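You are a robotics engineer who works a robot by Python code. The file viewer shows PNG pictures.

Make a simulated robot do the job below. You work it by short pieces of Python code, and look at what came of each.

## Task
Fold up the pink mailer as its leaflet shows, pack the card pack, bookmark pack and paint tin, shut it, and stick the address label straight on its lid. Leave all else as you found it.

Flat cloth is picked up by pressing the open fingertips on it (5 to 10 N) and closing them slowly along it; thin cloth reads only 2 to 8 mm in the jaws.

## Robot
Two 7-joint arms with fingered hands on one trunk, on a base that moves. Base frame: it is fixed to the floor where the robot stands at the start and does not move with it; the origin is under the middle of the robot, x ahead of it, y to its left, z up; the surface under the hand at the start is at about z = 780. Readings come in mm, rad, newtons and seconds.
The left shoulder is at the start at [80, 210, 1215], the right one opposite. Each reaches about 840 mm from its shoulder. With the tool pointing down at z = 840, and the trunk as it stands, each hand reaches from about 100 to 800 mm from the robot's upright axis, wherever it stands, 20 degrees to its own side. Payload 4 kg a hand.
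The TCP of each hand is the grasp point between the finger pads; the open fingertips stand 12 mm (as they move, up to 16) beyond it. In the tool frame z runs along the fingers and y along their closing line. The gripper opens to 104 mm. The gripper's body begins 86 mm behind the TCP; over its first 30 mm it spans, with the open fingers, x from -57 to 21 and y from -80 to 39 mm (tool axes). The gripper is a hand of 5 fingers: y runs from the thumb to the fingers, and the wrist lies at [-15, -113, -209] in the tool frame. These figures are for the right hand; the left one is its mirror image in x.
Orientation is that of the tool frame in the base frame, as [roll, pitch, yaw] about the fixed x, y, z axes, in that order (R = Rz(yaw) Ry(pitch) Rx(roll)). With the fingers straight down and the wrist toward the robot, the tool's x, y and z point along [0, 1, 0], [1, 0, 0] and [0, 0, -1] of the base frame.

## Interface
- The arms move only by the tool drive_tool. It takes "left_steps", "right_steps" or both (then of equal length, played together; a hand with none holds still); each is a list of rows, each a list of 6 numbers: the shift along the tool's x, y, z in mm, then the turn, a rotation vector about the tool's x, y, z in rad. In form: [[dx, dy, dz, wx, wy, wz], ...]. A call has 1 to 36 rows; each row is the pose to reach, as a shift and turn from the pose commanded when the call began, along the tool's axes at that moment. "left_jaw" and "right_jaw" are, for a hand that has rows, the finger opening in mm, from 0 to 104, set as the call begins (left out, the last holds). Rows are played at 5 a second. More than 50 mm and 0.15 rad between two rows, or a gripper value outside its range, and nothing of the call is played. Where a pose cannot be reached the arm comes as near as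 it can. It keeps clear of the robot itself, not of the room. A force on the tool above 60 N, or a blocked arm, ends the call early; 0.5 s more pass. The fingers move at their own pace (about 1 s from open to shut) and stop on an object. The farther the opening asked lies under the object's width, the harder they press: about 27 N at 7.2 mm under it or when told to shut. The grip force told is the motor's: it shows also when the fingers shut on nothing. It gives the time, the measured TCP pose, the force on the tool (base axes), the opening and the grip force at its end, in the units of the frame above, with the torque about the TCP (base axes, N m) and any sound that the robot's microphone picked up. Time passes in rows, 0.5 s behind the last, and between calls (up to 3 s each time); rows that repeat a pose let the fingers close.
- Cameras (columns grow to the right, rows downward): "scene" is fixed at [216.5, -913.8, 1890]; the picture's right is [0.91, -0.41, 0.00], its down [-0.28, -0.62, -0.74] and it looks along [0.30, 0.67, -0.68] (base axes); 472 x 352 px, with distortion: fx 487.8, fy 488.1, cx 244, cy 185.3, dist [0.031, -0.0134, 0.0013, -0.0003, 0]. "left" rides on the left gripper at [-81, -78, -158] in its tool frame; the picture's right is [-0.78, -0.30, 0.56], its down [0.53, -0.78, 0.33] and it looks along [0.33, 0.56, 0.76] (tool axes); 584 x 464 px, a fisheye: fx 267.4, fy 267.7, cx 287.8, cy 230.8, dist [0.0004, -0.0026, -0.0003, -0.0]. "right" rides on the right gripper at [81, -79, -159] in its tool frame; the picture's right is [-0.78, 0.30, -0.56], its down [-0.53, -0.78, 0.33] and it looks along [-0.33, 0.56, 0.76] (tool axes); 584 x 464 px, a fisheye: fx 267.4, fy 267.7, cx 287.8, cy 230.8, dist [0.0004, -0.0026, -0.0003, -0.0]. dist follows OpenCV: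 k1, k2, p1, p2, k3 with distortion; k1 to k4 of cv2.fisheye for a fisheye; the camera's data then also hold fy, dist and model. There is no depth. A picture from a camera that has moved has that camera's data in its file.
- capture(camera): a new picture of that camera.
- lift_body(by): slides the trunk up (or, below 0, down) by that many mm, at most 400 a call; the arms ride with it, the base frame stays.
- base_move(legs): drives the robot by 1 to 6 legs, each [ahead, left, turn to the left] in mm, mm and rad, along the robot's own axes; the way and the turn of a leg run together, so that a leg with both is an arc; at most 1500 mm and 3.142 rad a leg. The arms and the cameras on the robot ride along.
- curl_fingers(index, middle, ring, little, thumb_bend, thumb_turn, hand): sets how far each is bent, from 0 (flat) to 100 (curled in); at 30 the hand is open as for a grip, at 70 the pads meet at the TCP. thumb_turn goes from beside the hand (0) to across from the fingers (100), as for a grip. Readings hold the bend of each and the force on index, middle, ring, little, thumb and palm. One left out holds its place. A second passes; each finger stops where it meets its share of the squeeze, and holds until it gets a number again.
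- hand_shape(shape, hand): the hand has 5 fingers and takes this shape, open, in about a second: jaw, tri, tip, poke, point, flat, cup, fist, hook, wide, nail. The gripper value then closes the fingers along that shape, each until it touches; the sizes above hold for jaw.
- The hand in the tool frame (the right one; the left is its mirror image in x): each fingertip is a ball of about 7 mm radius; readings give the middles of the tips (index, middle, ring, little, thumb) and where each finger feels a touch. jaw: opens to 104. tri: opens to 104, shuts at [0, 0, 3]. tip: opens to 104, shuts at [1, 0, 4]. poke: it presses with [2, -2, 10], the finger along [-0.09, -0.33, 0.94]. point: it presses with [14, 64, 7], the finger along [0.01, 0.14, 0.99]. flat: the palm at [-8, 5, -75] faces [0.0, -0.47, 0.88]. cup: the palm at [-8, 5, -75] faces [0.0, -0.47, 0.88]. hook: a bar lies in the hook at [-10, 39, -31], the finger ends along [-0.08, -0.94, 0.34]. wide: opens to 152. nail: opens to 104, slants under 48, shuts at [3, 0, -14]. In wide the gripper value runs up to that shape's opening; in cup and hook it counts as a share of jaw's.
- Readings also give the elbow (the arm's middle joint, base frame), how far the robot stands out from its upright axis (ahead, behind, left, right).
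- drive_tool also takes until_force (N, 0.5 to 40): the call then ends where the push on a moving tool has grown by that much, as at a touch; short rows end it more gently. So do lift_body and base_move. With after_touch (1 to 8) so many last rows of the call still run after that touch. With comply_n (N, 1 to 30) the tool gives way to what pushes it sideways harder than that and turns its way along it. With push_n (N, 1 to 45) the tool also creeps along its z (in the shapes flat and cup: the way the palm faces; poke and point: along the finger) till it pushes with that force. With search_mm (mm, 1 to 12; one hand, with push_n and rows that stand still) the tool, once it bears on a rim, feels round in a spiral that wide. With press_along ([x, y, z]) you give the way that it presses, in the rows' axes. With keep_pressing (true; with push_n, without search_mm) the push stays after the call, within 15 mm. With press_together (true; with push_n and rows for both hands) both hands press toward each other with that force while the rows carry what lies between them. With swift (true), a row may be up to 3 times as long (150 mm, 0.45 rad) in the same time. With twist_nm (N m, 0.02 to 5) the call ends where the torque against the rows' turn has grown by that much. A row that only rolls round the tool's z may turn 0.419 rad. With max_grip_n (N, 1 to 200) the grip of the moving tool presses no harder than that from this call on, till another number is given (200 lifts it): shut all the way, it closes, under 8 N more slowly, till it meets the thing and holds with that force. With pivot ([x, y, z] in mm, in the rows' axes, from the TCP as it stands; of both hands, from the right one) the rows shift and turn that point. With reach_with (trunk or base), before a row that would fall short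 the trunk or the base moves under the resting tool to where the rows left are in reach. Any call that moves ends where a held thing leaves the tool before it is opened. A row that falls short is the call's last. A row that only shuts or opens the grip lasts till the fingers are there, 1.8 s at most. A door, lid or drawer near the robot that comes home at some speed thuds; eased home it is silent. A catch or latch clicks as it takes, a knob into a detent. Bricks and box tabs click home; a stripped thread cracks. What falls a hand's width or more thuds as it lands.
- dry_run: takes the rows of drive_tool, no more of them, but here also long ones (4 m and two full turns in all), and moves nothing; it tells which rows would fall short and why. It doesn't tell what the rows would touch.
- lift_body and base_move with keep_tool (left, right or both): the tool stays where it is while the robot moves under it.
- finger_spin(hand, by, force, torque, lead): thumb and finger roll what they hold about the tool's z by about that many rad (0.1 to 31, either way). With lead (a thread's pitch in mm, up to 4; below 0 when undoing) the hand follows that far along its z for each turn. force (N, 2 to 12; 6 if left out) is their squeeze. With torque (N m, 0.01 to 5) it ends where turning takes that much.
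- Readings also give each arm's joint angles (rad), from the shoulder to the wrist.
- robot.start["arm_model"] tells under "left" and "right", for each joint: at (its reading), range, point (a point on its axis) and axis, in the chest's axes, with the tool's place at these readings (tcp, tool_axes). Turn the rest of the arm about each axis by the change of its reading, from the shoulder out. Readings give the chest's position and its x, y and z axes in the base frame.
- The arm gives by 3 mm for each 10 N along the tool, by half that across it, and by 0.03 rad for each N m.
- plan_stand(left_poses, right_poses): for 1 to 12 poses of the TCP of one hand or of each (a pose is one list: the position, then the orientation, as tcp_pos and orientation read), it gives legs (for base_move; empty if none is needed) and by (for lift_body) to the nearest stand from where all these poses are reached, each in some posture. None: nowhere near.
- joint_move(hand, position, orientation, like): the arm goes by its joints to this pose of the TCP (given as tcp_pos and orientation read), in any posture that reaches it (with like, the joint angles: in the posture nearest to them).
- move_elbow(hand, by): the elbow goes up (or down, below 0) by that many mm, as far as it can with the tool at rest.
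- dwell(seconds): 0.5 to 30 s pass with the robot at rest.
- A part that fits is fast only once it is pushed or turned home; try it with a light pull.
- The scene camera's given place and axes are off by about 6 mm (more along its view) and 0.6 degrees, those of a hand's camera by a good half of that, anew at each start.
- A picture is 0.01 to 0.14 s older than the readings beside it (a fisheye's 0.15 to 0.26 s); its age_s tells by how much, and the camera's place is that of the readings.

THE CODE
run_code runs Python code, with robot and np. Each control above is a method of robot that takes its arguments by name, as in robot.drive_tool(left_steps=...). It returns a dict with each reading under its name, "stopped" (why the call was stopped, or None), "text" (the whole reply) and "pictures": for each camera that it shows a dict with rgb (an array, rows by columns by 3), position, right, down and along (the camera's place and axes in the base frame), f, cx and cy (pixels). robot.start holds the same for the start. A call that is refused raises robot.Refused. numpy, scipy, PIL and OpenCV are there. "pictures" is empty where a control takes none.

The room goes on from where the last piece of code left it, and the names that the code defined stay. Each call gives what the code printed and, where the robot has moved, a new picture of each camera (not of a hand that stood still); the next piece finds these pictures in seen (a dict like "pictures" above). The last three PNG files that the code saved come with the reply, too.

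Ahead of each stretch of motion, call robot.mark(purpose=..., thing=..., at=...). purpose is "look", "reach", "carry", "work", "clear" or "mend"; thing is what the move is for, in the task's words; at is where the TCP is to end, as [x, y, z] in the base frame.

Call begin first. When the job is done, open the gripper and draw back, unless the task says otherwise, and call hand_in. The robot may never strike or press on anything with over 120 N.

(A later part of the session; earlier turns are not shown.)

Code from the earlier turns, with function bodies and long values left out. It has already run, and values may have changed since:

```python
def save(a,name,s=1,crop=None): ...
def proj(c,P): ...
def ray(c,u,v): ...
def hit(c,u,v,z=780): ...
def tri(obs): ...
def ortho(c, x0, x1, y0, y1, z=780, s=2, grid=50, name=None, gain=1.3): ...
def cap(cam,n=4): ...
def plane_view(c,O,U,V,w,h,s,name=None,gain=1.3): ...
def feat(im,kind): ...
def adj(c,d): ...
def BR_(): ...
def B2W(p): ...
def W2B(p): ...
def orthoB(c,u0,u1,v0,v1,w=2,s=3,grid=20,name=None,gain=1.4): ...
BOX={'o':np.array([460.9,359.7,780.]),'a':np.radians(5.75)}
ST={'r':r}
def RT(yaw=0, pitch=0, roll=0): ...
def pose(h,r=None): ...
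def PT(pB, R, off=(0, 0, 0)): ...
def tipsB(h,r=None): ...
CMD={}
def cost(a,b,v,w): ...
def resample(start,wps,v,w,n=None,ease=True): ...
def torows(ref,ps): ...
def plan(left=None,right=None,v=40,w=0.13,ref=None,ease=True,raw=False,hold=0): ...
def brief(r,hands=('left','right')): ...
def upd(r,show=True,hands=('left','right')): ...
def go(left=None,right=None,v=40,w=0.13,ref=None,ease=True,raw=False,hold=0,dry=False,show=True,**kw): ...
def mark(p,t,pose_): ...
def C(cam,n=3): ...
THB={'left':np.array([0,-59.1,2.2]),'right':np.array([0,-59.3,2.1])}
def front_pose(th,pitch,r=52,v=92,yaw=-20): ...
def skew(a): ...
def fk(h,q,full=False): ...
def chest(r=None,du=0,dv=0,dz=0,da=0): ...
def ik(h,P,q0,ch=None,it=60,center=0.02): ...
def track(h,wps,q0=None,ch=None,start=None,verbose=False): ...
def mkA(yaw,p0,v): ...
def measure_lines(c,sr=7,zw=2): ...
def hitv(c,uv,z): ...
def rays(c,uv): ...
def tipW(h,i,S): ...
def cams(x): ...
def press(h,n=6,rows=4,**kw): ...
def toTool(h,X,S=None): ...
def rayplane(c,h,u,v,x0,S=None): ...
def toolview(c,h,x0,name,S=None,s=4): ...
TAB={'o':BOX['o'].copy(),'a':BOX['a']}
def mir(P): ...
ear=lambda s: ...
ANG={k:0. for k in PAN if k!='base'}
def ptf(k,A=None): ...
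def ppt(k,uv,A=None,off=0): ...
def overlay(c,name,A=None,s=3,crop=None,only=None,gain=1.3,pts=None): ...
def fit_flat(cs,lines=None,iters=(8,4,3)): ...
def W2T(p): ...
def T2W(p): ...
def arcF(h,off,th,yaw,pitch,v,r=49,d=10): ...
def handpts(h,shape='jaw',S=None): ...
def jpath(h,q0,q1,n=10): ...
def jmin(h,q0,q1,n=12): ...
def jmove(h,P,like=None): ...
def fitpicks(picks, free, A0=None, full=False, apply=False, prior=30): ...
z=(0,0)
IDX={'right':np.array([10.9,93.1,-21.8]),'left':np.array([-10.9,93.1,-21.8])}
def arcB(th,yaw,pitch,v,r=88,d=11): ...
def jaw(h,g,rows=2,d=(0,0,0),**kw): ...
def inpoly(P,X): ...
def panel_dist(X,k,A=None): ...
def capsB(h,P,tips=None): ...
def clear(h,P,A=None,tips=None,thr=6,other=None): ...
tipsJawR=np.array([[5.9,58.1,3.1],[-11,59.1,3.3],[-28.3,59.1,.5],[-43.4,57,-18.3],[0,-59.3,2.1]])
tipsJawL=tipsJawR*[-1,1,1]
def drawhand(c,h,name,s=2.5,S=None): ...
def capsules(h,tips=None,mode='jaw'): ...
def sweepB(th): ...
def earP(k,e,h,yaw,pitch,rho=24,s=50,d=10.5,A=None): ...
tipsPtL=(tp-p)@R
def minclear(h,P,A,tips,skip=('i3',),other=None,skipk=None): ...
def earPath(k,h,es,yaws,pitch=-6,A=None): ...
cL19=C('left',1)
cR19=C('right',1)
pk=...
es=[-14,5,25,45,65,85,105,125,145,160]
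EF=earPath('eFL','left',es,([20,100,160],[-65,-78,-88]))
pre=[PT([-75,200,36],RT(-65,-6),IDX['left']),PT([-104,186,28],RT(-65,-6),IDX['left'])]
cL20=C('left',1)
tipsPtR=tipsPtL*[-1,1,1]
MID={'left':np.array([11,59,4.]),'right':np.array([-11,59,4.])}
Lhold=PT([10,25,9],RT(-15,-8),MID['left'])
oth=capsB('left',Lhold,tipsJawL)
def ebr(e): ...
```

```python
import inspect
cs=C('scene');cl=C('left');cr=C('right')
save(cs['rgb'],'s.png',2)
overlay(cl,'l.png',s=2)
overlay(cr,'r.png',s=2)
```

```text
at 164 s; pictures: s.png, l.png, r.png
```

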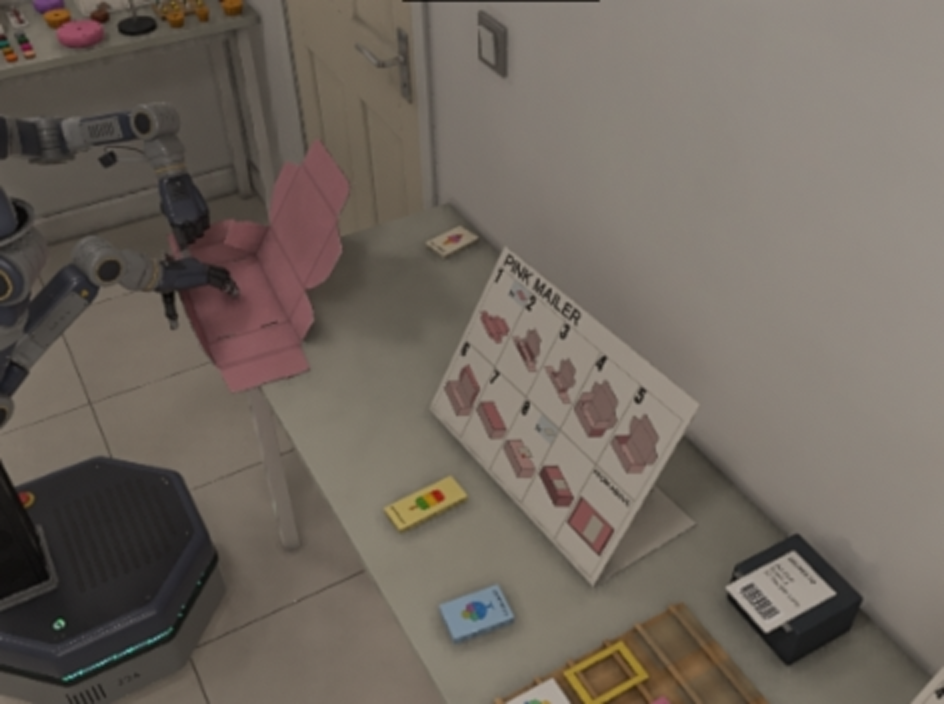

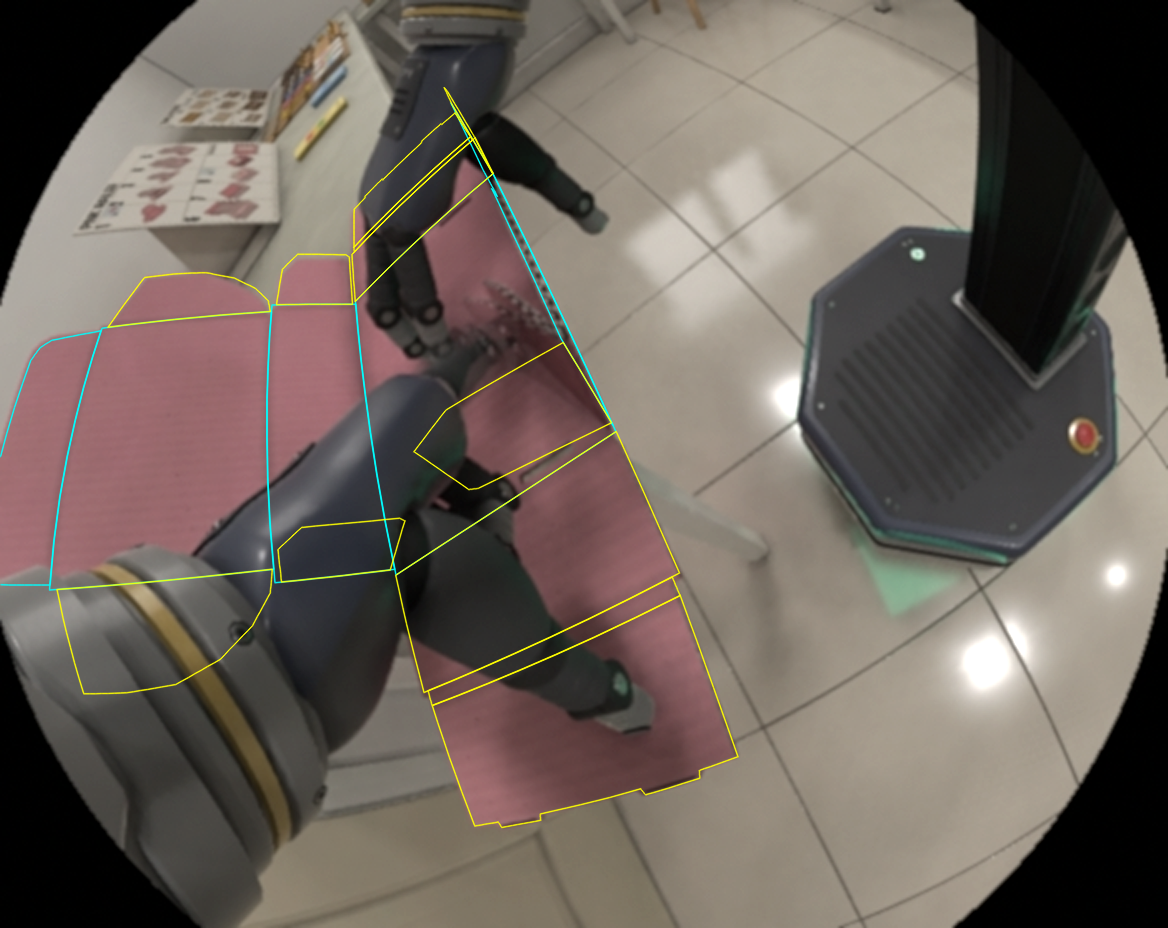

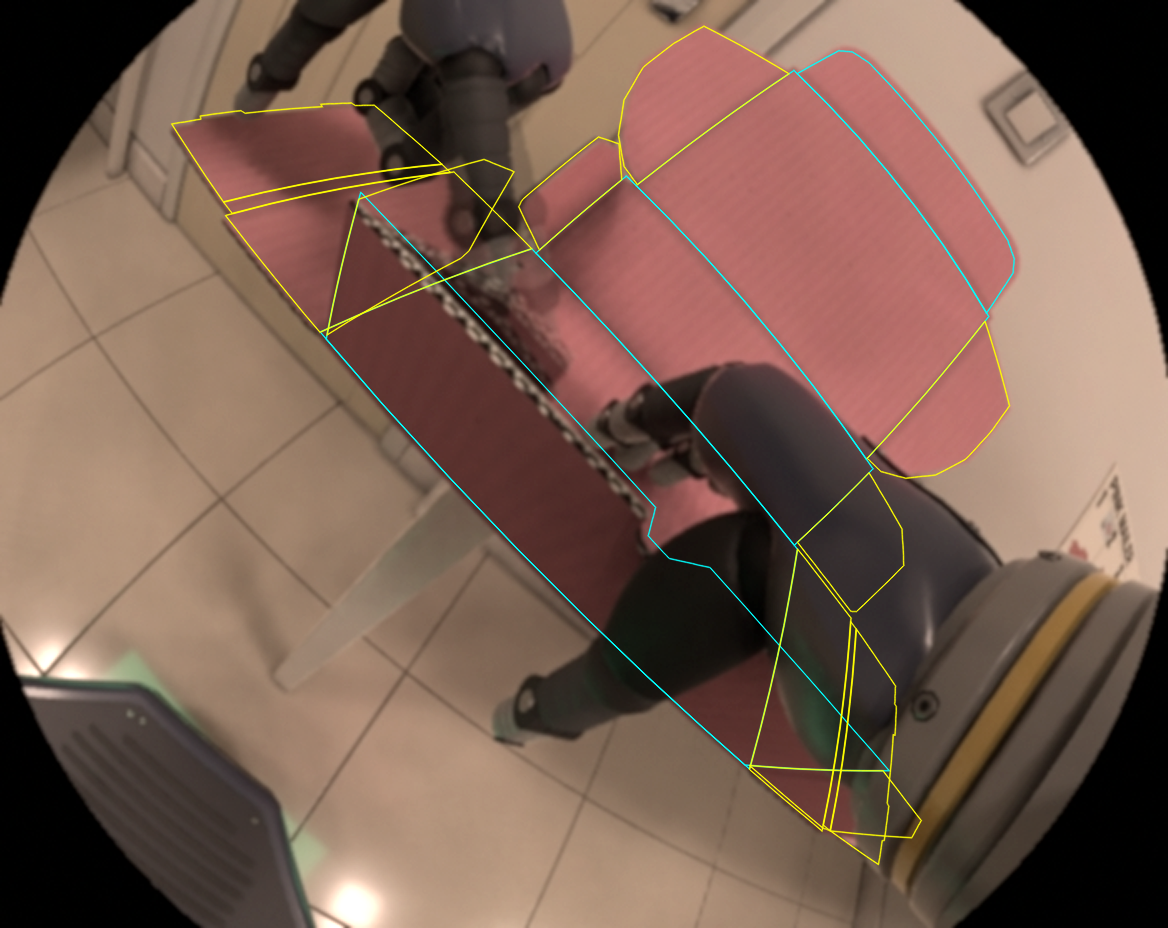

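```python
print(tipsB('left').round(), tipsB('right').round())
A={**ANG}
for u in (-15,-10,-5,0,10,15,20):
    for z in (9,40,70):
        print(u,z,[ (F,{k:v for k,v in clear('left',PT([u,25,z],RT(-15,-8),MID['left']),{**A,'F':F},tipsJawL,thr=12).items() if not k.startswith(('base','table'))}) for F in (76,88)])
```

```text
[[-64.  70.  33.]
 [-37. 164.  81.]
 [-23. 167.  88.]
 [-11. 168.  91.]
 [-51. 223.  28.]] [[  -6.   21.   10.]
 [  -0.    5.    9.]
 [   5.  -11.   13.]
 [   5.  -26.   31.]
 [-114.  -22.  -12.]]
-15 9 [(76, {}), (88, {})]
-15 40 [(76, {}), (88, {})]
-15 70 [(76, {}), (88, {})]
-10 9 [(76, {'F:t1': 11}), (88, {})]
-10 40 [(76, {}), (88, {})]
-10 70 [(76, {}), (88, {})]
-5 9 [(76, {'F:t1': 7, 'F:t2': 8}), (88, {})]
-5 40 [(76, {}), (88, {})]
-5 70 [(76, {}), (88, {})]
0 9 [(76, {'F:t1': 4, 'F:t2': 4}), (88, {})]
0 40 [(76, {}), (88, {})]
0 70 [(76, {}), (88, {})]
10 9 [(76, {'F:t1': 1, 'F:t2': -6, 'F:t3': 6}), (88, {'F:t1': 4, 'F:t2': 6})]
10 40 [(76, {'F:t2': 6, 'F:t3': 4}), (88, {})]
10 70 [(76, {}), (88, {})]
15 9 [(76, {'F:t1': 1, 'F:t2': -9, 'F:t3': 1}), (88, {'F:t1': 1, 'F:t2': 2, 'F:t3': 11})]
15 40 [(76, {'F:t2': 3, 'F:t3': -1}), (88, {'F:t2': 11, 'F:t3': 12})]
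15 70 [(76, {}), (88, {})]
20 9 [(76, {'F:t1': 2, 'F:t2': -11, 'F:t3': -4}), (88, {'F:t1': -1, 'F:t2': -3, 'F:t3': 6})]
20 40 [(76, {'F:t2': 2, 'F:t3': -5}), (88, {'F:t2': 7, 'F:t3': 7})]
20 70 [(76, {}), (88, {})]
at 164 s; pictures: none, as the robot has not moved
```

```python
p,R=pose('left')
Lret=[PT([-48,80,42],RT(-88,-6),IDX['left']),PT([-35,92,85],RT(-80,-6),IDX['left']),PT([-25,110,125],RT(-65,-6),IDX['left'])]
pr,Rr_=pose('right')
Rup=[(pr+[0,0,40],Rr_),PT([0,-25,115],RT(25,8),MID['right']),PT([30,-190,135],RT(70,0),MID['right'])]
Lhov=[PT([-15,110,130],RT(-40,-8),MID['left']),PT([-3,40,110],RT(-15,-8),MID['left'])]
A={**ANG}
for P in Lret: print(clear('left',P,{**A,'eFL':120},tipsPtL,thr=8,other=capsB('right',pose('right'),tipsJawR)))
refs={'left':Lret[-1],'right':pose('right')}
_,out=plan(Lhov,Rup,ref=refs)
for a,b in zip(out['left'],out['right']):
    print(W2B(a[0]).round(),W2B(b[0]).round(),clear('left',a,A,tipsJawL,thr=10,other=capsB('right',b,tipsJawR)),clear('right',b,A,tipsJawR,thr=10))
print(track('left',Lret+Lhov+[PT([-3,25,9],RT(-15,-8),MID['left'])]))
pre=[PT([100,-200,90],RT(105,-4),IDX['right']),PT([122,-160,30],RT(112,-4),IDX['right'])]
es=[0,15,30,45,60,80,100,120,135,150,163]
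print(track('right',Rup+pre+[ebr(e) for e in es]))
```

```text
{'eFL:i1': 4, 'eFL:i2': -9, 'eFL:i3': -6}
{}
{}
[-57. 196. 114.] [-59.  -3.  20.] {} {'F:t1': 10}
[-59. 183. 120.] [-59. -10.  54.] {} {}
[-61. 171. 126.] [-58. -27.  86.] {} {}
[-63. 158. 133.] [-56. -47. 112.] {} {}
[-65. 145. 139.] [-48. -77. 116.] {} {}
[-66. 129. 140.] [ -39. -107.  120.] {} {}
[-65. 111. 136.] [ -30. -137.  124.] {} {}
[-64.  92. 132.] [ -22. -167.  129.] {} {}
[-63.  73. 128.] [ -13. -197.  133.] {} {}
[-62.  54. 124.] [  -5. -227.  137.] {} {}
[-62.  44. 122.] [  -1. -242.  139.] {} {}
(np.float64(0.0), np.float64(0.42), array([ 0.270133  ,  1.45899947, -1.73294024,  2.01203319,  0.89621852,
       -1.40329169,  1.47062657]))
(np.float64(0.0), np.float64(0.06), array([ 1.27265373,  1.18395347, -1.55171266,  1.91666204,  1.37725827,
       -1.20199008, -0.32195227]))
at 164 s; pictures: none, as the robot has not moved
```

```python
mark('clear','mailer ear',Lret[-1])
r=go(left=Lret,v=30)
mark('reach','mailer base',Lhov[-1])
r=go(left=Lhov,right=Rup,v=35,left_jaw=104)
r=upd(robot.curl_fingers(hand='right',index=0,middle=100,ring=100,little=100))
cl=C('left');cr=C('right');cs=C('scene')
overlay(cl,'l.png',s=2);overlay(cr,'r.png',s=2);save(cs['rgb'],'s.png',4,(60,50,220,220))
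```

```text
t 166.0 stopped: None {}
  left tcpB [-55.9, 203.9, 108.7] F(B) [0.9, -0.0, -0.4] ff [0.0, 0.0, 0.1, 0.0, 0.0, 0.1] gap 143.8 grip 0.0
     tips [[-26.7, 109.3, 123.3], [-47.5, 208.3, 166.1], [-35.7, 216.4, 172.6], [-24.3, 221.6, 176.0], [-82.0, 257.6, 112.9]] elbowB [-248.0, 491.0, 182.0] q [1.0, 1.2, -1.18, 2.02, 1.53, -1.55, -0.3]
   ['right_touch: [-, [-8.5, 61.7, 12.0], -, -, -]', "left joints allow a turn about the tool's z of: [2.967, -2.793]"]
t 169.8 stopped: None {}
  left tcpB [-62.3, 43.3, 123.4] F(B) [-0.3, 1.0, -0.3] ff [0.1, 0.0, 0.1, 0.0, 0.0, 0.0] gap 96.7 grip 0.1
     tips [[-9.0, 22.5, 111.9], [-3.9, 39.3, 111.1], [1.1, 53.7, 115.3], [5.9, 69.3, 134.5], [-120.0, 57.7, 130.0]] elbowB [-88.0, 365.0, 267.0] q [0.28, 1.49, -1.31, 2.06, 1.12, -1.73, 1.3]
  right tcpB [4.0, -241.9, 124.9] F(B) [-0.1, -1.0, -0.6] ff [0.0, 0.0, 0.1, 0.0, 0.0, 0.0] gap 96.2 grip 0.0
     tips [[18.5, -185.2, 120.7], [34.0, -191.0, 118.1], [50.4, -196.2, 121.6], [64.8, -201.9, 139.7], [-16.1, -298.0, 125.0]] elbowB [-243.0, -436.0, 162.0] q [1.31, 1.14, -0.99, 1.75, 1.69, -1.77, -0.71]
   ["left joints allow a turn about the tool's z of: [3.84, -1.92]", "right joints allow a turn about the tool's z of: [2.269, -1.571]"]
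t 171.3 stopped: None {}
  left tcpB [-62.2, 43.3, 123.3] F(B) [0.3, 0.3, 0.5] ff [0.0, 0.0, 0.0, 0.0, 0.1, 0.0] gap 96.7 grip 0.0
     tips [[-9.0, 22.5, 111.6], [-3.9, 39.3, 110.9], [1.2, 53.7, 115.1], [6.0, 69.3, 134.3], [-119.9, 57.7, 130.0]] elbowB [-88.0, 365.0, 267.0] q [0.28, 1.49, -1.31, 2.06, 1.12, -1.73, 1.3]
  right tcpB [4.1, -241.9, 124.8] F(B) [0.1, 0.4, -0.3] ff [0.1, 0.0, 0.1, 0.1, 0.0, 0.0] gap 118.6 grip 0.0
     tips [[19.6, -168.4, 128.0], [23.4, -218.7, 120.3], [43.4, -224.6, 121.1], [59.7, -230.0, 132.2], [-16.0, -298.0, 124.9]] elbowB [-243.0, -436.0, 162.0] q [1.31, 1.14, -0.99, 1.75, 1.69, -1.77, -0.71]
at 175 s; pictures: scene, right, left, l.png, r.png, s.png
```

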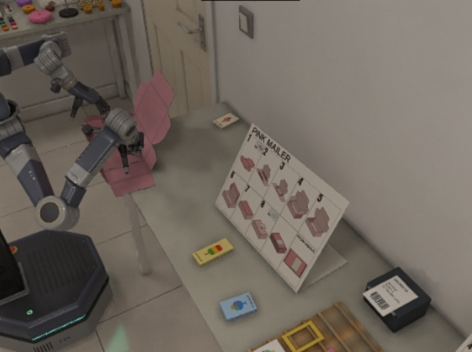

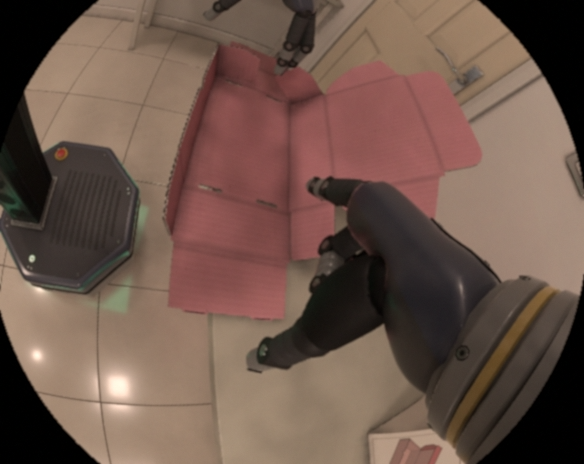

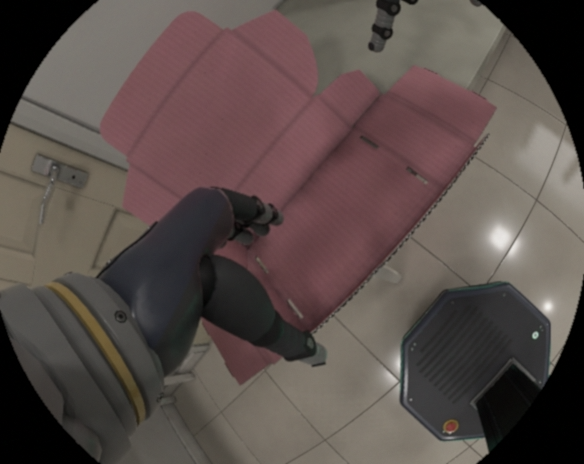

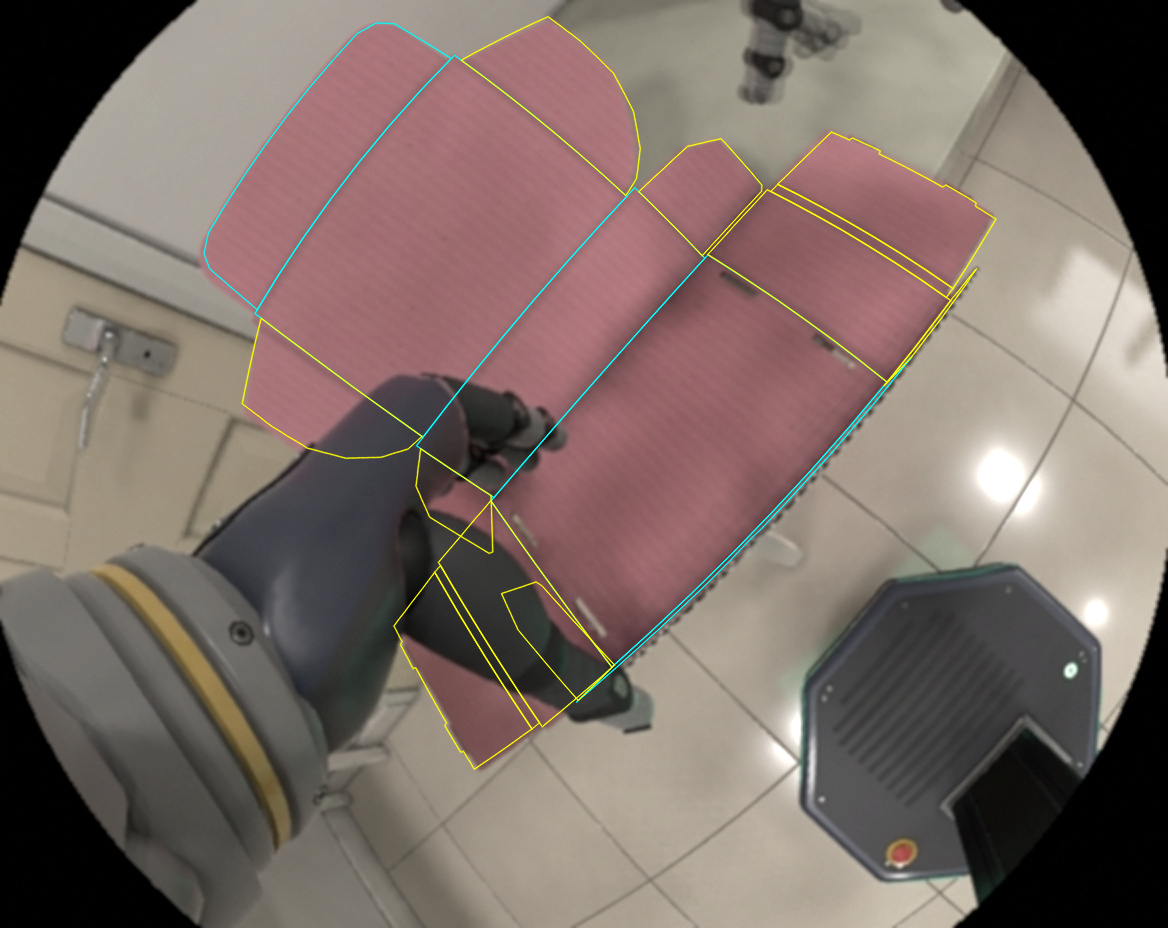

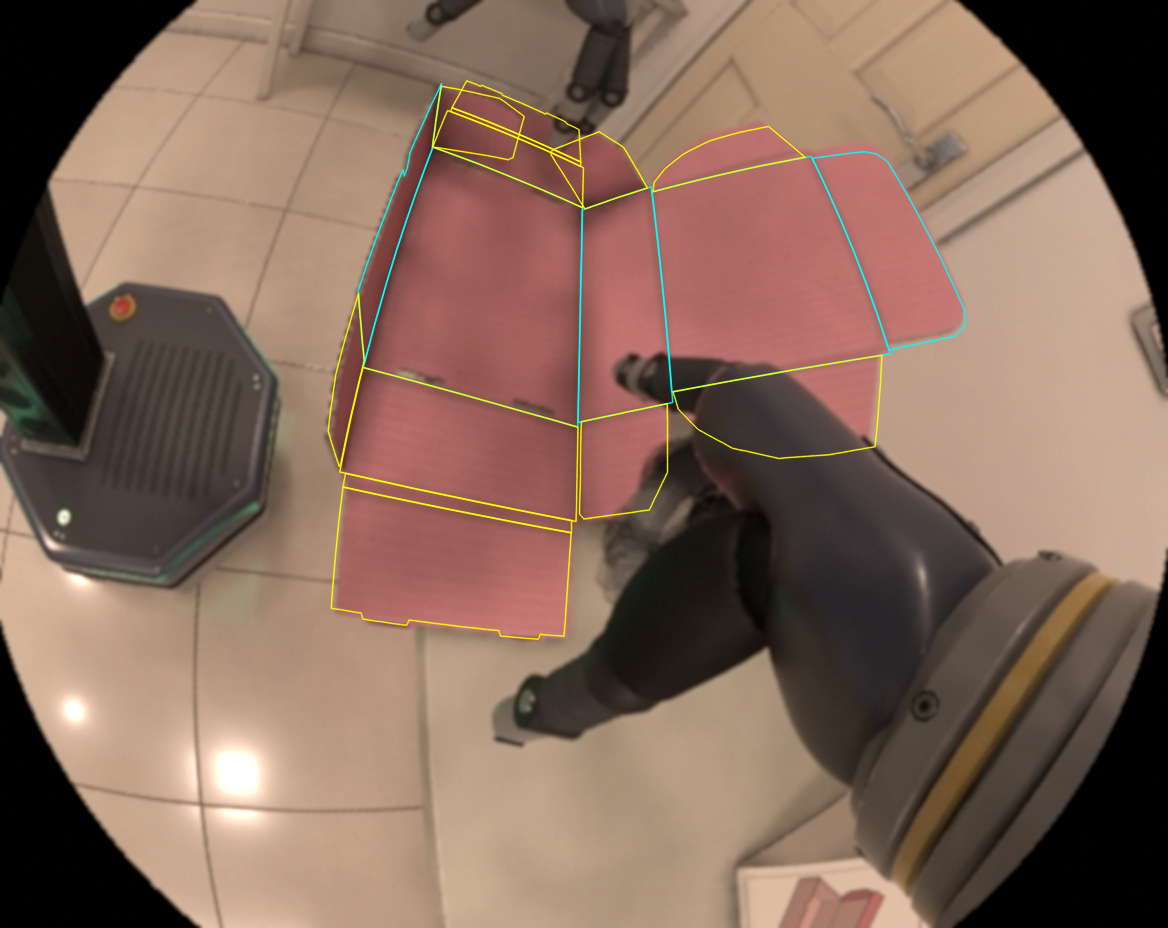

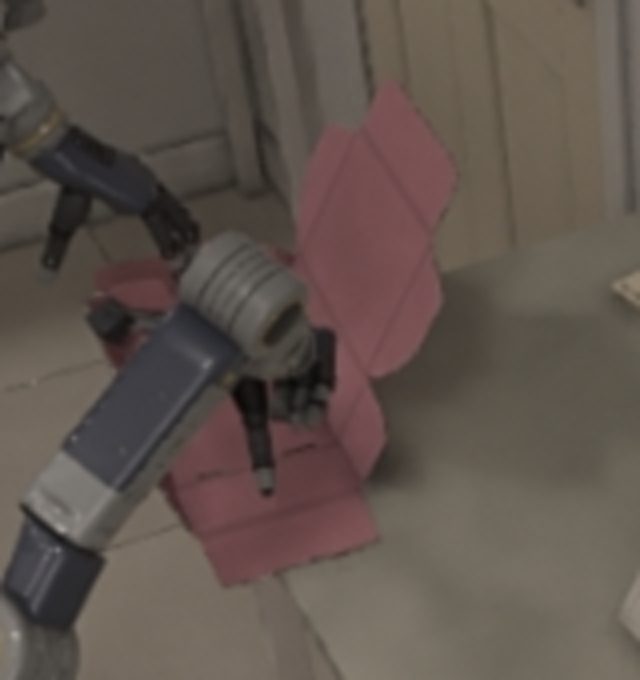

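```python
A={**ANG}
pre=[PT([105,-215,100],RT(100,-4),IDX['right']),PT([128,-200,45],RT(112,-4),IDX['right']),PT([128,-168,28],RT(112,-4),IDX['right'])]
for P in resample(pose('right'),pre,25,.15): print(W2B(P[0]+P[1]@IDX['right']).round(),clear('right',P,A,tipsPtR,thr=10))
hold=PT([-3,25,9],RT(-15,-8),MID['left'])
oth=capsB('left',hold,tipsJawL)
es=[0,15,30,45,60,80,100,120,135,150,163]
for e in es:
    Bv=np.interp(e,[0,25,70,130],[80,86,84,76]);P=ebr(e)
    print(e,W2B(P[0]+P[1]@IDX['right']).round(),clear('right',P,{**A,'B':Bv,'eBR':e},tipsPtR,thr=7,other=oth))
go(right=pre+[ebr(e) for e in es],dry=True,v=45,w=.145)
```

```text
[  34. -153.  143.] {}
[  46. -162.  136.] {}
[  58. -171.  129.] {}
[  70. -182.  121.] {}
[  82. -193.  114.] {}
[  94. -204.  107.] {}
[ 106. -214.   98.] {}
[ 113. -209.   80.] {}
[ 121. -204.   62.] {}
[ 128. -199.   45.] {}
[ 128. -178.   34.] {}
[ 128. -168.   28.] {'table:t3': 5}
0 [  93. -164.   42.] {'eBR:i2': 1, 'eBR:i3': 1}
15 [  76. -166.   44.] {'eBR:i2': 3, 'eBR:i3': 0}
30 [  61. -163.   45.] {'eBR:i2': 5, 'eBR:i3': 0}
45 [  49. -157.   42.] {'eBR:i2': 6, 'eBR:i3': 0}
60 [  38. -148.   39.] {'eBR:i3': -1}
80 [  29. -132.   35.] {'eBR:i3': -1}
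100 [  26. -114.   35.] {'eBR:i3': -1}
120 [ 30. -96.  37.] {'eBR:i3': -1}
135 [ 37. -84.  36.] {'eBR:i3': -1}
150 [ 46. -73.  34.] {'eBR:i3': -1}
163 [ 55. -66.  32.] {'eBR:i3': -1}
16 rows: every row is in reach
right fingertips at the last pose, as now bent (base frame): [[423.0, 520.0, 802.0], [395.0, 438.0, 858.0], [402.0, 423.0, 858.0], [407.0, 414.0, 850.0], [356.0, 394.0, 803.0]]
at 177 s; pictures: scene
```

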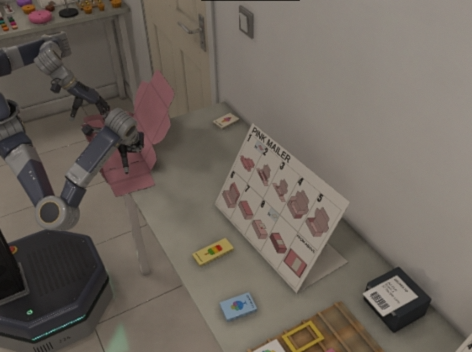

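```python
Lh=[PT([-3,27,70],RT(-15,-8),MID['left']),PT([-3,25,16],RT(-15,-8),MID['left'])]
pre=[PT([105,-215,100],RT(100,-4),IDX['right']),PT([128,-205,50],RT(112,-4),IDX['right'])]
mark('reach','mailer back-right ear',pre[-1])
r=go(left=Lh,right=pre,v=30)
print(np.round(r['right_fingertips'],1).tolist(), np.round(tipsPtR,1).tolist())
r=go(left=[PT([-3,25,-5],RT(-15,-8),MID['left'])],ref={'left':CMD['left']},v=7,hold=1)
```

```text
t 180.3 stopped: None {}
  left tcpB [-61.3, 28.3, 26.6] F(B) [0.1, -0.0, -0.4] ff [0.1, 0.0, 0.1, 0.0, 0.0, 0.0] gap 96.7 grip 0.1
     tips [[-7.8, 8.0, 15.4], [-2.8, 24.8, 14.7], [2.1, 39.3, 18.9], [6.5, 54.9, 38.1], [-119.1, 42.2, 32.8]] elbowB [-95.0, 360.0, 218.0] q [0.27, 1.3, -1.61, 2.03, 0.81, -1.56, 1.38]
  right tcpB [173.9, -290.5, 30.6] F(B) [-0.4, 0.7, 0.3] ff [0.0, 0.0, 0.1, 0.1, 0.1, 0.0] gap 128.4 grip 0.0
     tips [[133.7, -216.8, 35.8], [184.2, -290.3, 89.2], [199.0, -285.7, 92.7], [209.2, -281.6, 97.8], [196.1, -345.7, 32.9]] elbowB [-75.0, -347.0, 241.0] q [0.64, 1.4, -1.14, 0.43, 1.62, -1.86, -2.03]
   ["left joints allow a turn about the tool's z of: [4.014, -2.094]", "right joints allow a turn about the tool's z of: [4.712, -0.349]"]
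[[10.2, 82.8, -10.9], [-9.8, -7.6, -58.2], [-25.3, -9.0, -61.6], [-36.3, -9.3, -66.6], [-0.3, -59.5, 1.8]] [[10.6, 97.2, -23.9], [-9.3, -20.3, -31.0], [-22.3, -23.4, -38.8], [-32.3, -19.5, -42.8], [-0.1, -59.4, 2.0]]
t 182.0 stopped: None {}
  left tcpB [-59.5, 29.0, 18.3] F(B) [-3.3, 1.6, 26.4] ff [0.0, 24.8, 0.0, 0.0, 1.5, 0.0] gap 94.2 grip 0.2
     tips [[-5.4, 8.7, 10.0], [-1.4, 26.1, 10.1], [4.2, 40.1, 13.5], [7.6, 56.0, 32.6], [-117.0, 44.2, 22.3]] elbowB [-100.0, 361.0, 217.0] q [0.28, 1.29, -1.66, 2.04, 0.73, -1.53, 1.41]
   ['left_touch: [-, [8.8, 58.0, 11.2], -, -, [-2.3, -37.6, -44.3]]', "left joints allow a turn about the tool's z of: [4.014, -1.745]"]
at 182 s; pictures: scene, right, left
```

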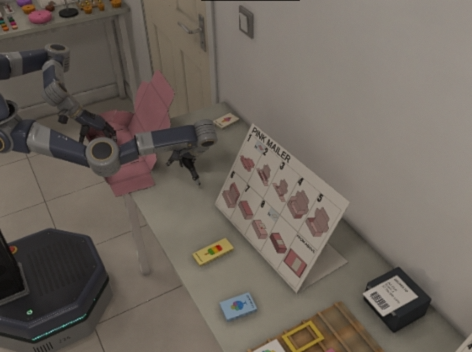

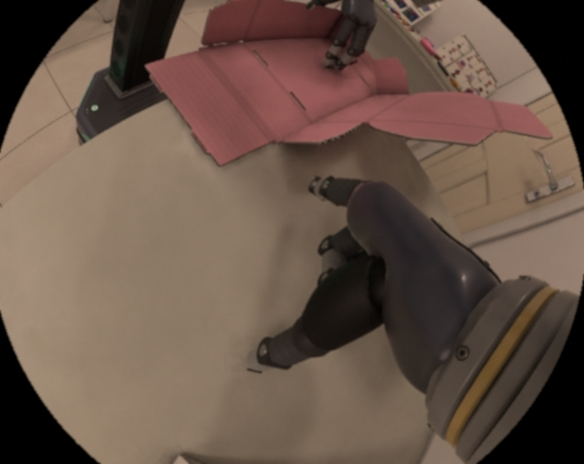

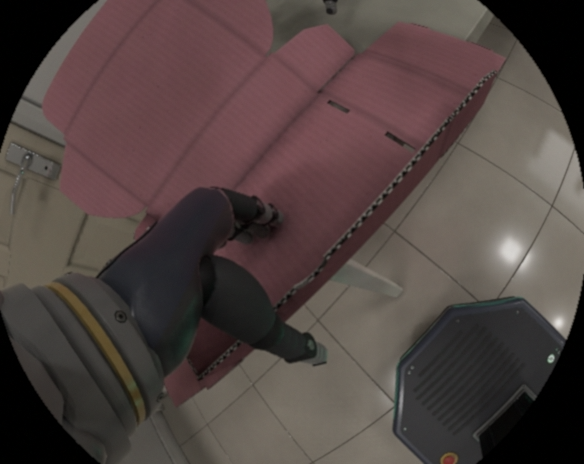

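```python
r=ST['r'];print({k:v for k,v in r.items() if 'bend' in k or 'curl' in k or 'shape' in k})
cl=C('left');cr=C('right')
overlay(cl,'l.png',s=2);overlay(cr,'r.png',s=2)
```

```text
{'left_shape': 'jaw', 'left_bend': [31.0, 32.0, 30.0, 31.0, 34.0, 97.0], 'right_shape': 'fingers', 'right_bend': [11.0, 100.0, 100.0, 100.0, 34.0, 97.0]}
at 186 s; pictures: l.png, r.png
```

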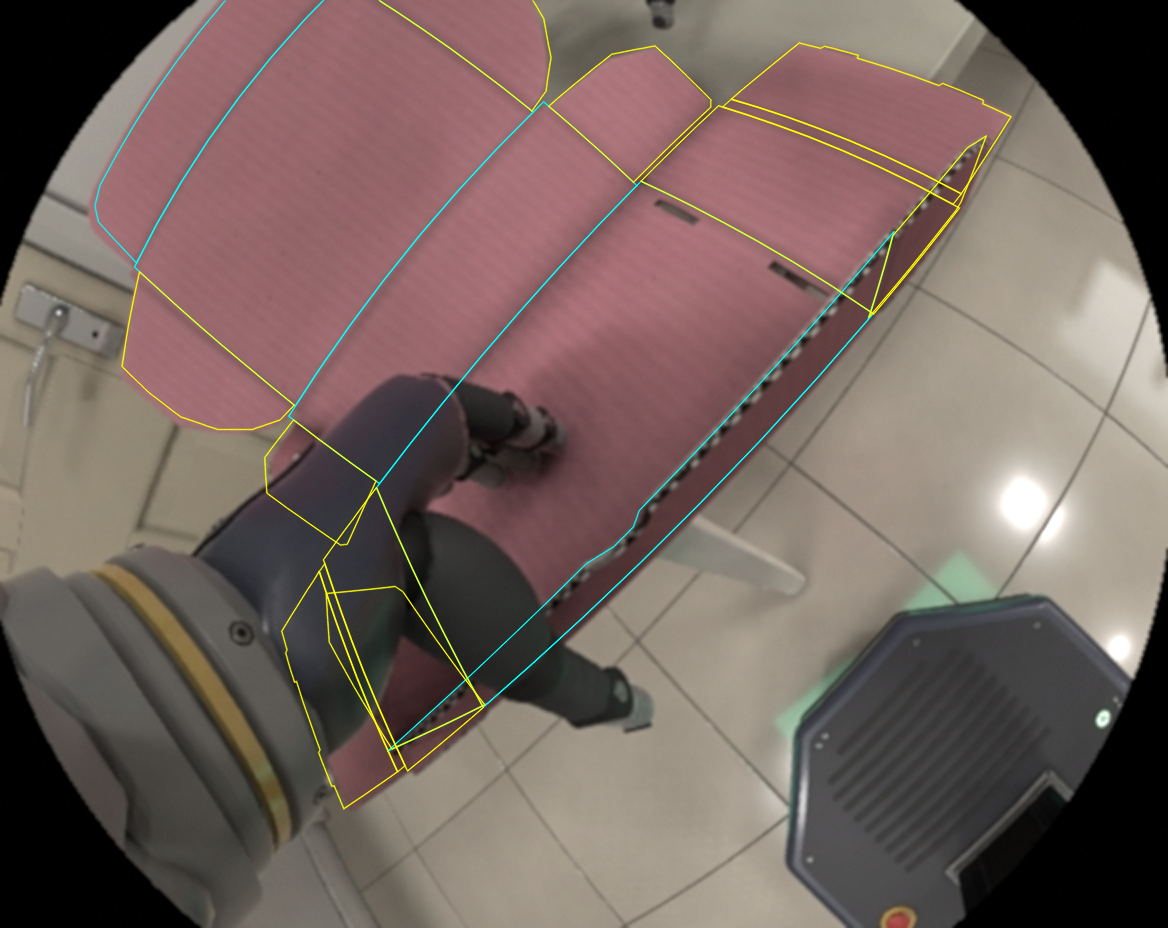

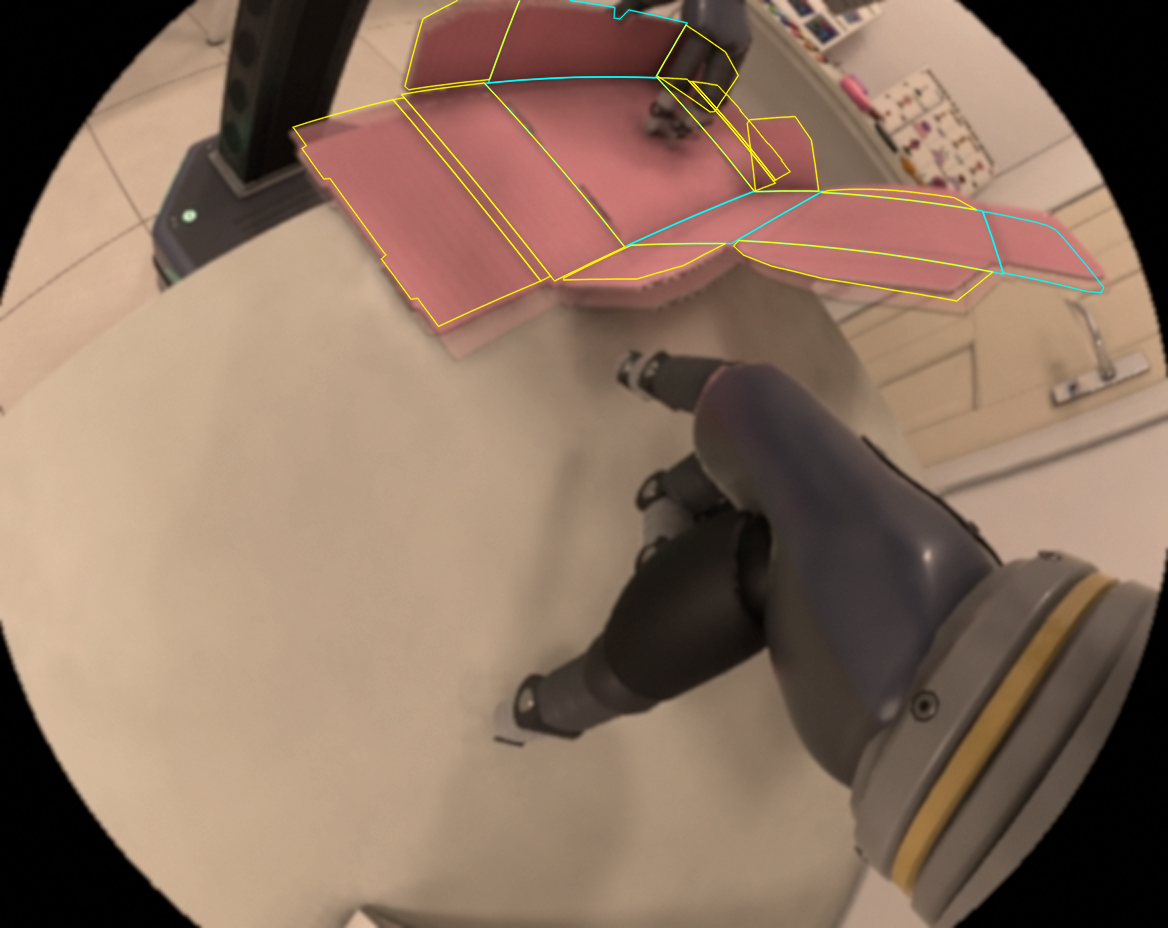

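```python
tipsPtR0=np.array(tipsPtR);IDX0={k:v.copy() for k,v in IDX.items()}
tipsPtR=np.array(ST['r']['right_fingertips']);IDX['right']=tipsPtR[0].copy()
c1=C('right',1);cr=C('right',3);print(c1['position'],cr['position'])
overlay(cr,'r.png',s=2)
A={**ANG}
pre=[PT([130,-170,30],RT(112,-4),IDX['right'])]
for P in resample(pose('right'),pre+[ebr(0)],12,.15): print(W2B(P[0]+P[1]@IDX['right']).round(),clear('right',P,A,tipsPtR,thr=10))
oth=capsB('left',pose('left'),None)
es=[0,15,30,45,60,80,100,120,135,150,163]
for e in es:
    Bv=np.interp(e,[0,25,70,130],[80,86,84,76]);P=ebr(e)
    print(e,W2B(P[0]+P[1]@IDX['right']).round(),clear('right',P,{**A,'B':Bv,'eBR':e},tipsPtR,thr=7,other=oth))
go(right=pre+[ebr(e) for e in es],dry=True,v=45,w=.145)
```

```text
[498.68692733 214.65477913 971.22635531] [498.48874708 214.75434177 971.42639714]
[ 133. -211.   36.] {}
[ 132. -200.   34.] {}
[ 131. -189.   33.] {}
[ 131. -179.   31.] {}
[ 128. -170.   31.] {}
[ 118. -168.   34.] {'eBR:i2': 5, 'eBR:i3': 5}
[ 108. -167.   37.] {'eBR:i2': -3, 'eBR:i3': -5}
[  98. -165.   40.] {'eBR:i2': 0, 'eBR:i3': -6}
[  93. -164.   42.] {'eBR:i2': 5, 'eBR:i3': -1}
0 [  93. -164.   42.] {'eBR:i2': -1, 'eBR:i3': 0}
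15 [  76. -166.   44.] {'eBR:i2': 1, 'eBR:i3': 1}
30 [  61. -163.   45.] {'eBR:i2': 2, 'eBR:i3': 1}
45 [  49. -157.   42.] {'eBR:i2': 3, 'eBR:i3': 1}
60 [  38. -148.   39.] {'eBR:i2': 4, 'eBR:i3': 1}
80 [  29. -132.   35.] {'eBR:i2': 5, 'eBR:i3': 1}
100 [  26. -114.   35.] {'eBR:i2': 6, 'eBR:i3': 1}
120 [ 30. -96.  37.] {'eBR:i3': 1}
135 [ 37. -84.  36.] {'eBR:i3': 1}
150 [ 46. -73.  34.] {'eBR:i3': 1}
163 [ 55. -66.  32.] {'eBR:i3': 1}
11 rows: every row is in reach
right fingertips at the last pose, as now bent (base frame): [[428.0, 533.0, 815.0], [401.0, 449.0, 870.0], [413.0, 439.0, 875.0], [423.0, 434.0, 880.0], [363.0, 404.0, 816.0]]
at 190 s; pictures: scene, left, r.png
```

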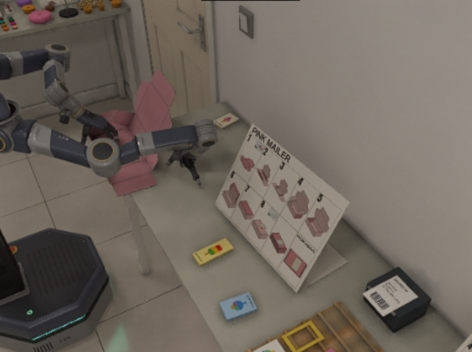

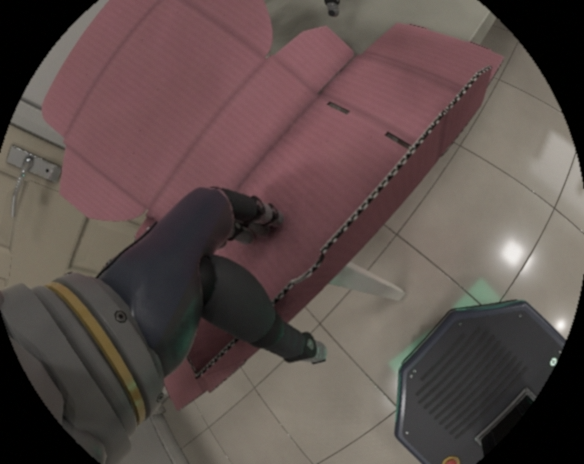

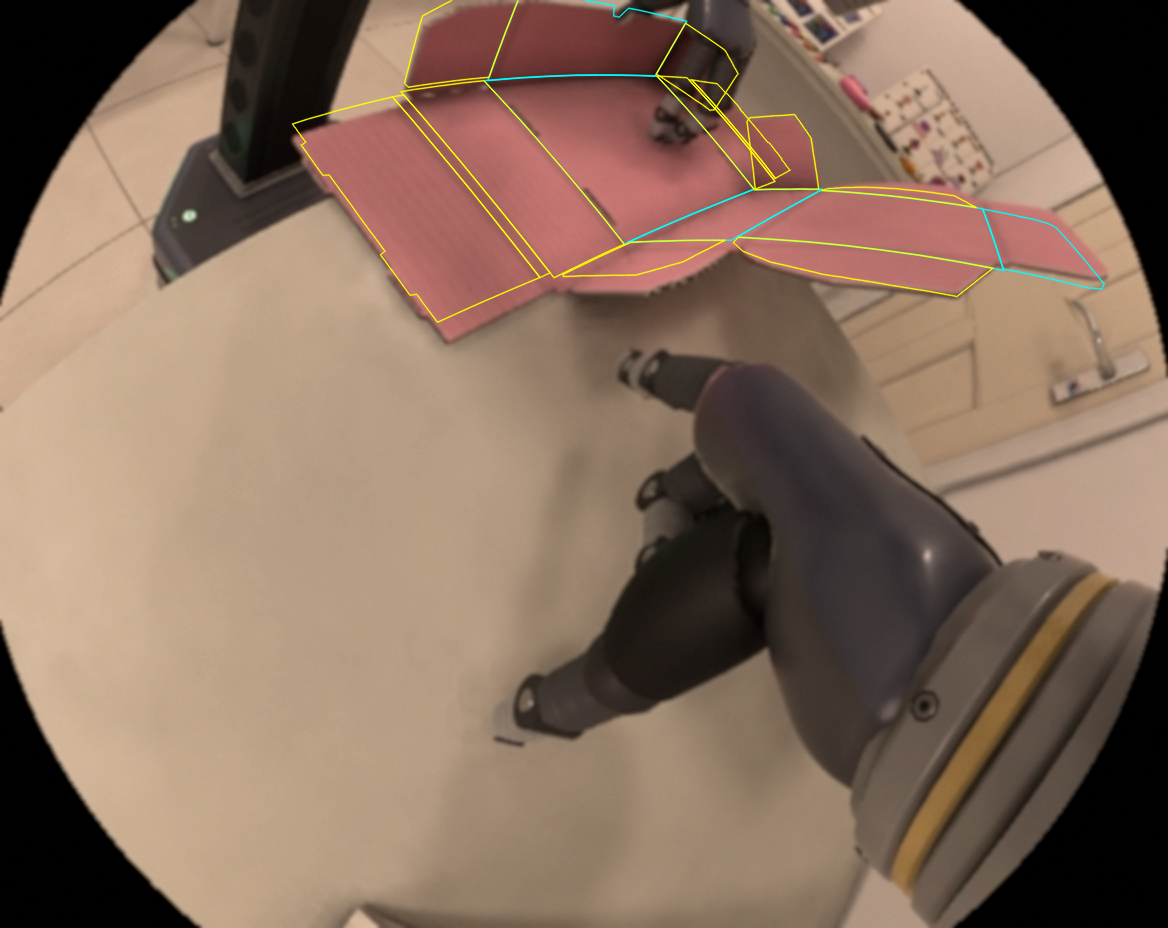

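```python
r=upd(robot.dwell(seconds=0.5))
for i in range(3):
    c=cap('left',1);print(np.round(c['position'],1),np.round(c['along'],3))
cl=C('left',1);cr=C('right',1)
overlay(cl,'l.png',s=2);overlay(cr,'r.png',s=3,crop=(120,0,584,220))
```

```text
t 190.1 stopped: None {}
  left tcpB [-53.4, 27.1, 18.0] F(B) [7.9, -2.6, 22.6] ff [0.0, 22.4, 0.0, 0.0, 0.0, 0.0] gap 93.8 grip 0.0
     tips [[0.7, 6.6, 10.4], [5.1, 23.4, 10.6], [10.3, 38.0, 14.0], [13.6, 53.8, 33.2], [-110.4, 41.8, 21.4]] elbowB [-98.0, 363.0, 218.0] q [0.28, 1.3, -1.66, 2.04, 0.72, -1.52, 1.41]
  right tcpB [173.6, -290.4, 30.9] F(B) [0.2, -0.1, -0.2] ff [0.1, 0.0, 0.0, 0.1, 0.2, 0.0] gap 128.8 grip 0.1
     tips [[131.9, -215.8, 37.2], [184.1, -290.3, 89.5], [198.9, -285.6, 93.0], [207.8, -281.3, 98.8], [195.8, -345.6, 33.1]] elbowB [-76.0, -350.0, 237.0] q [0.64, 1.4, -1.14, 0.43, 1.62, -1.86, -2.03]
   ['left_touch: [-, [9.0, 60.5, 12.3], -, -, -]']
[234.  561.  963.2] [ 0.565  0.202 -0.8  ]
[234.1 561.  963.2] [ 0.565  0.202 -0.8  ]
[234.1 561.  963.2] [ 0.564  0.202 -0.8  ]
at 192 s; pictures: scene, left, l.png, r.png
```

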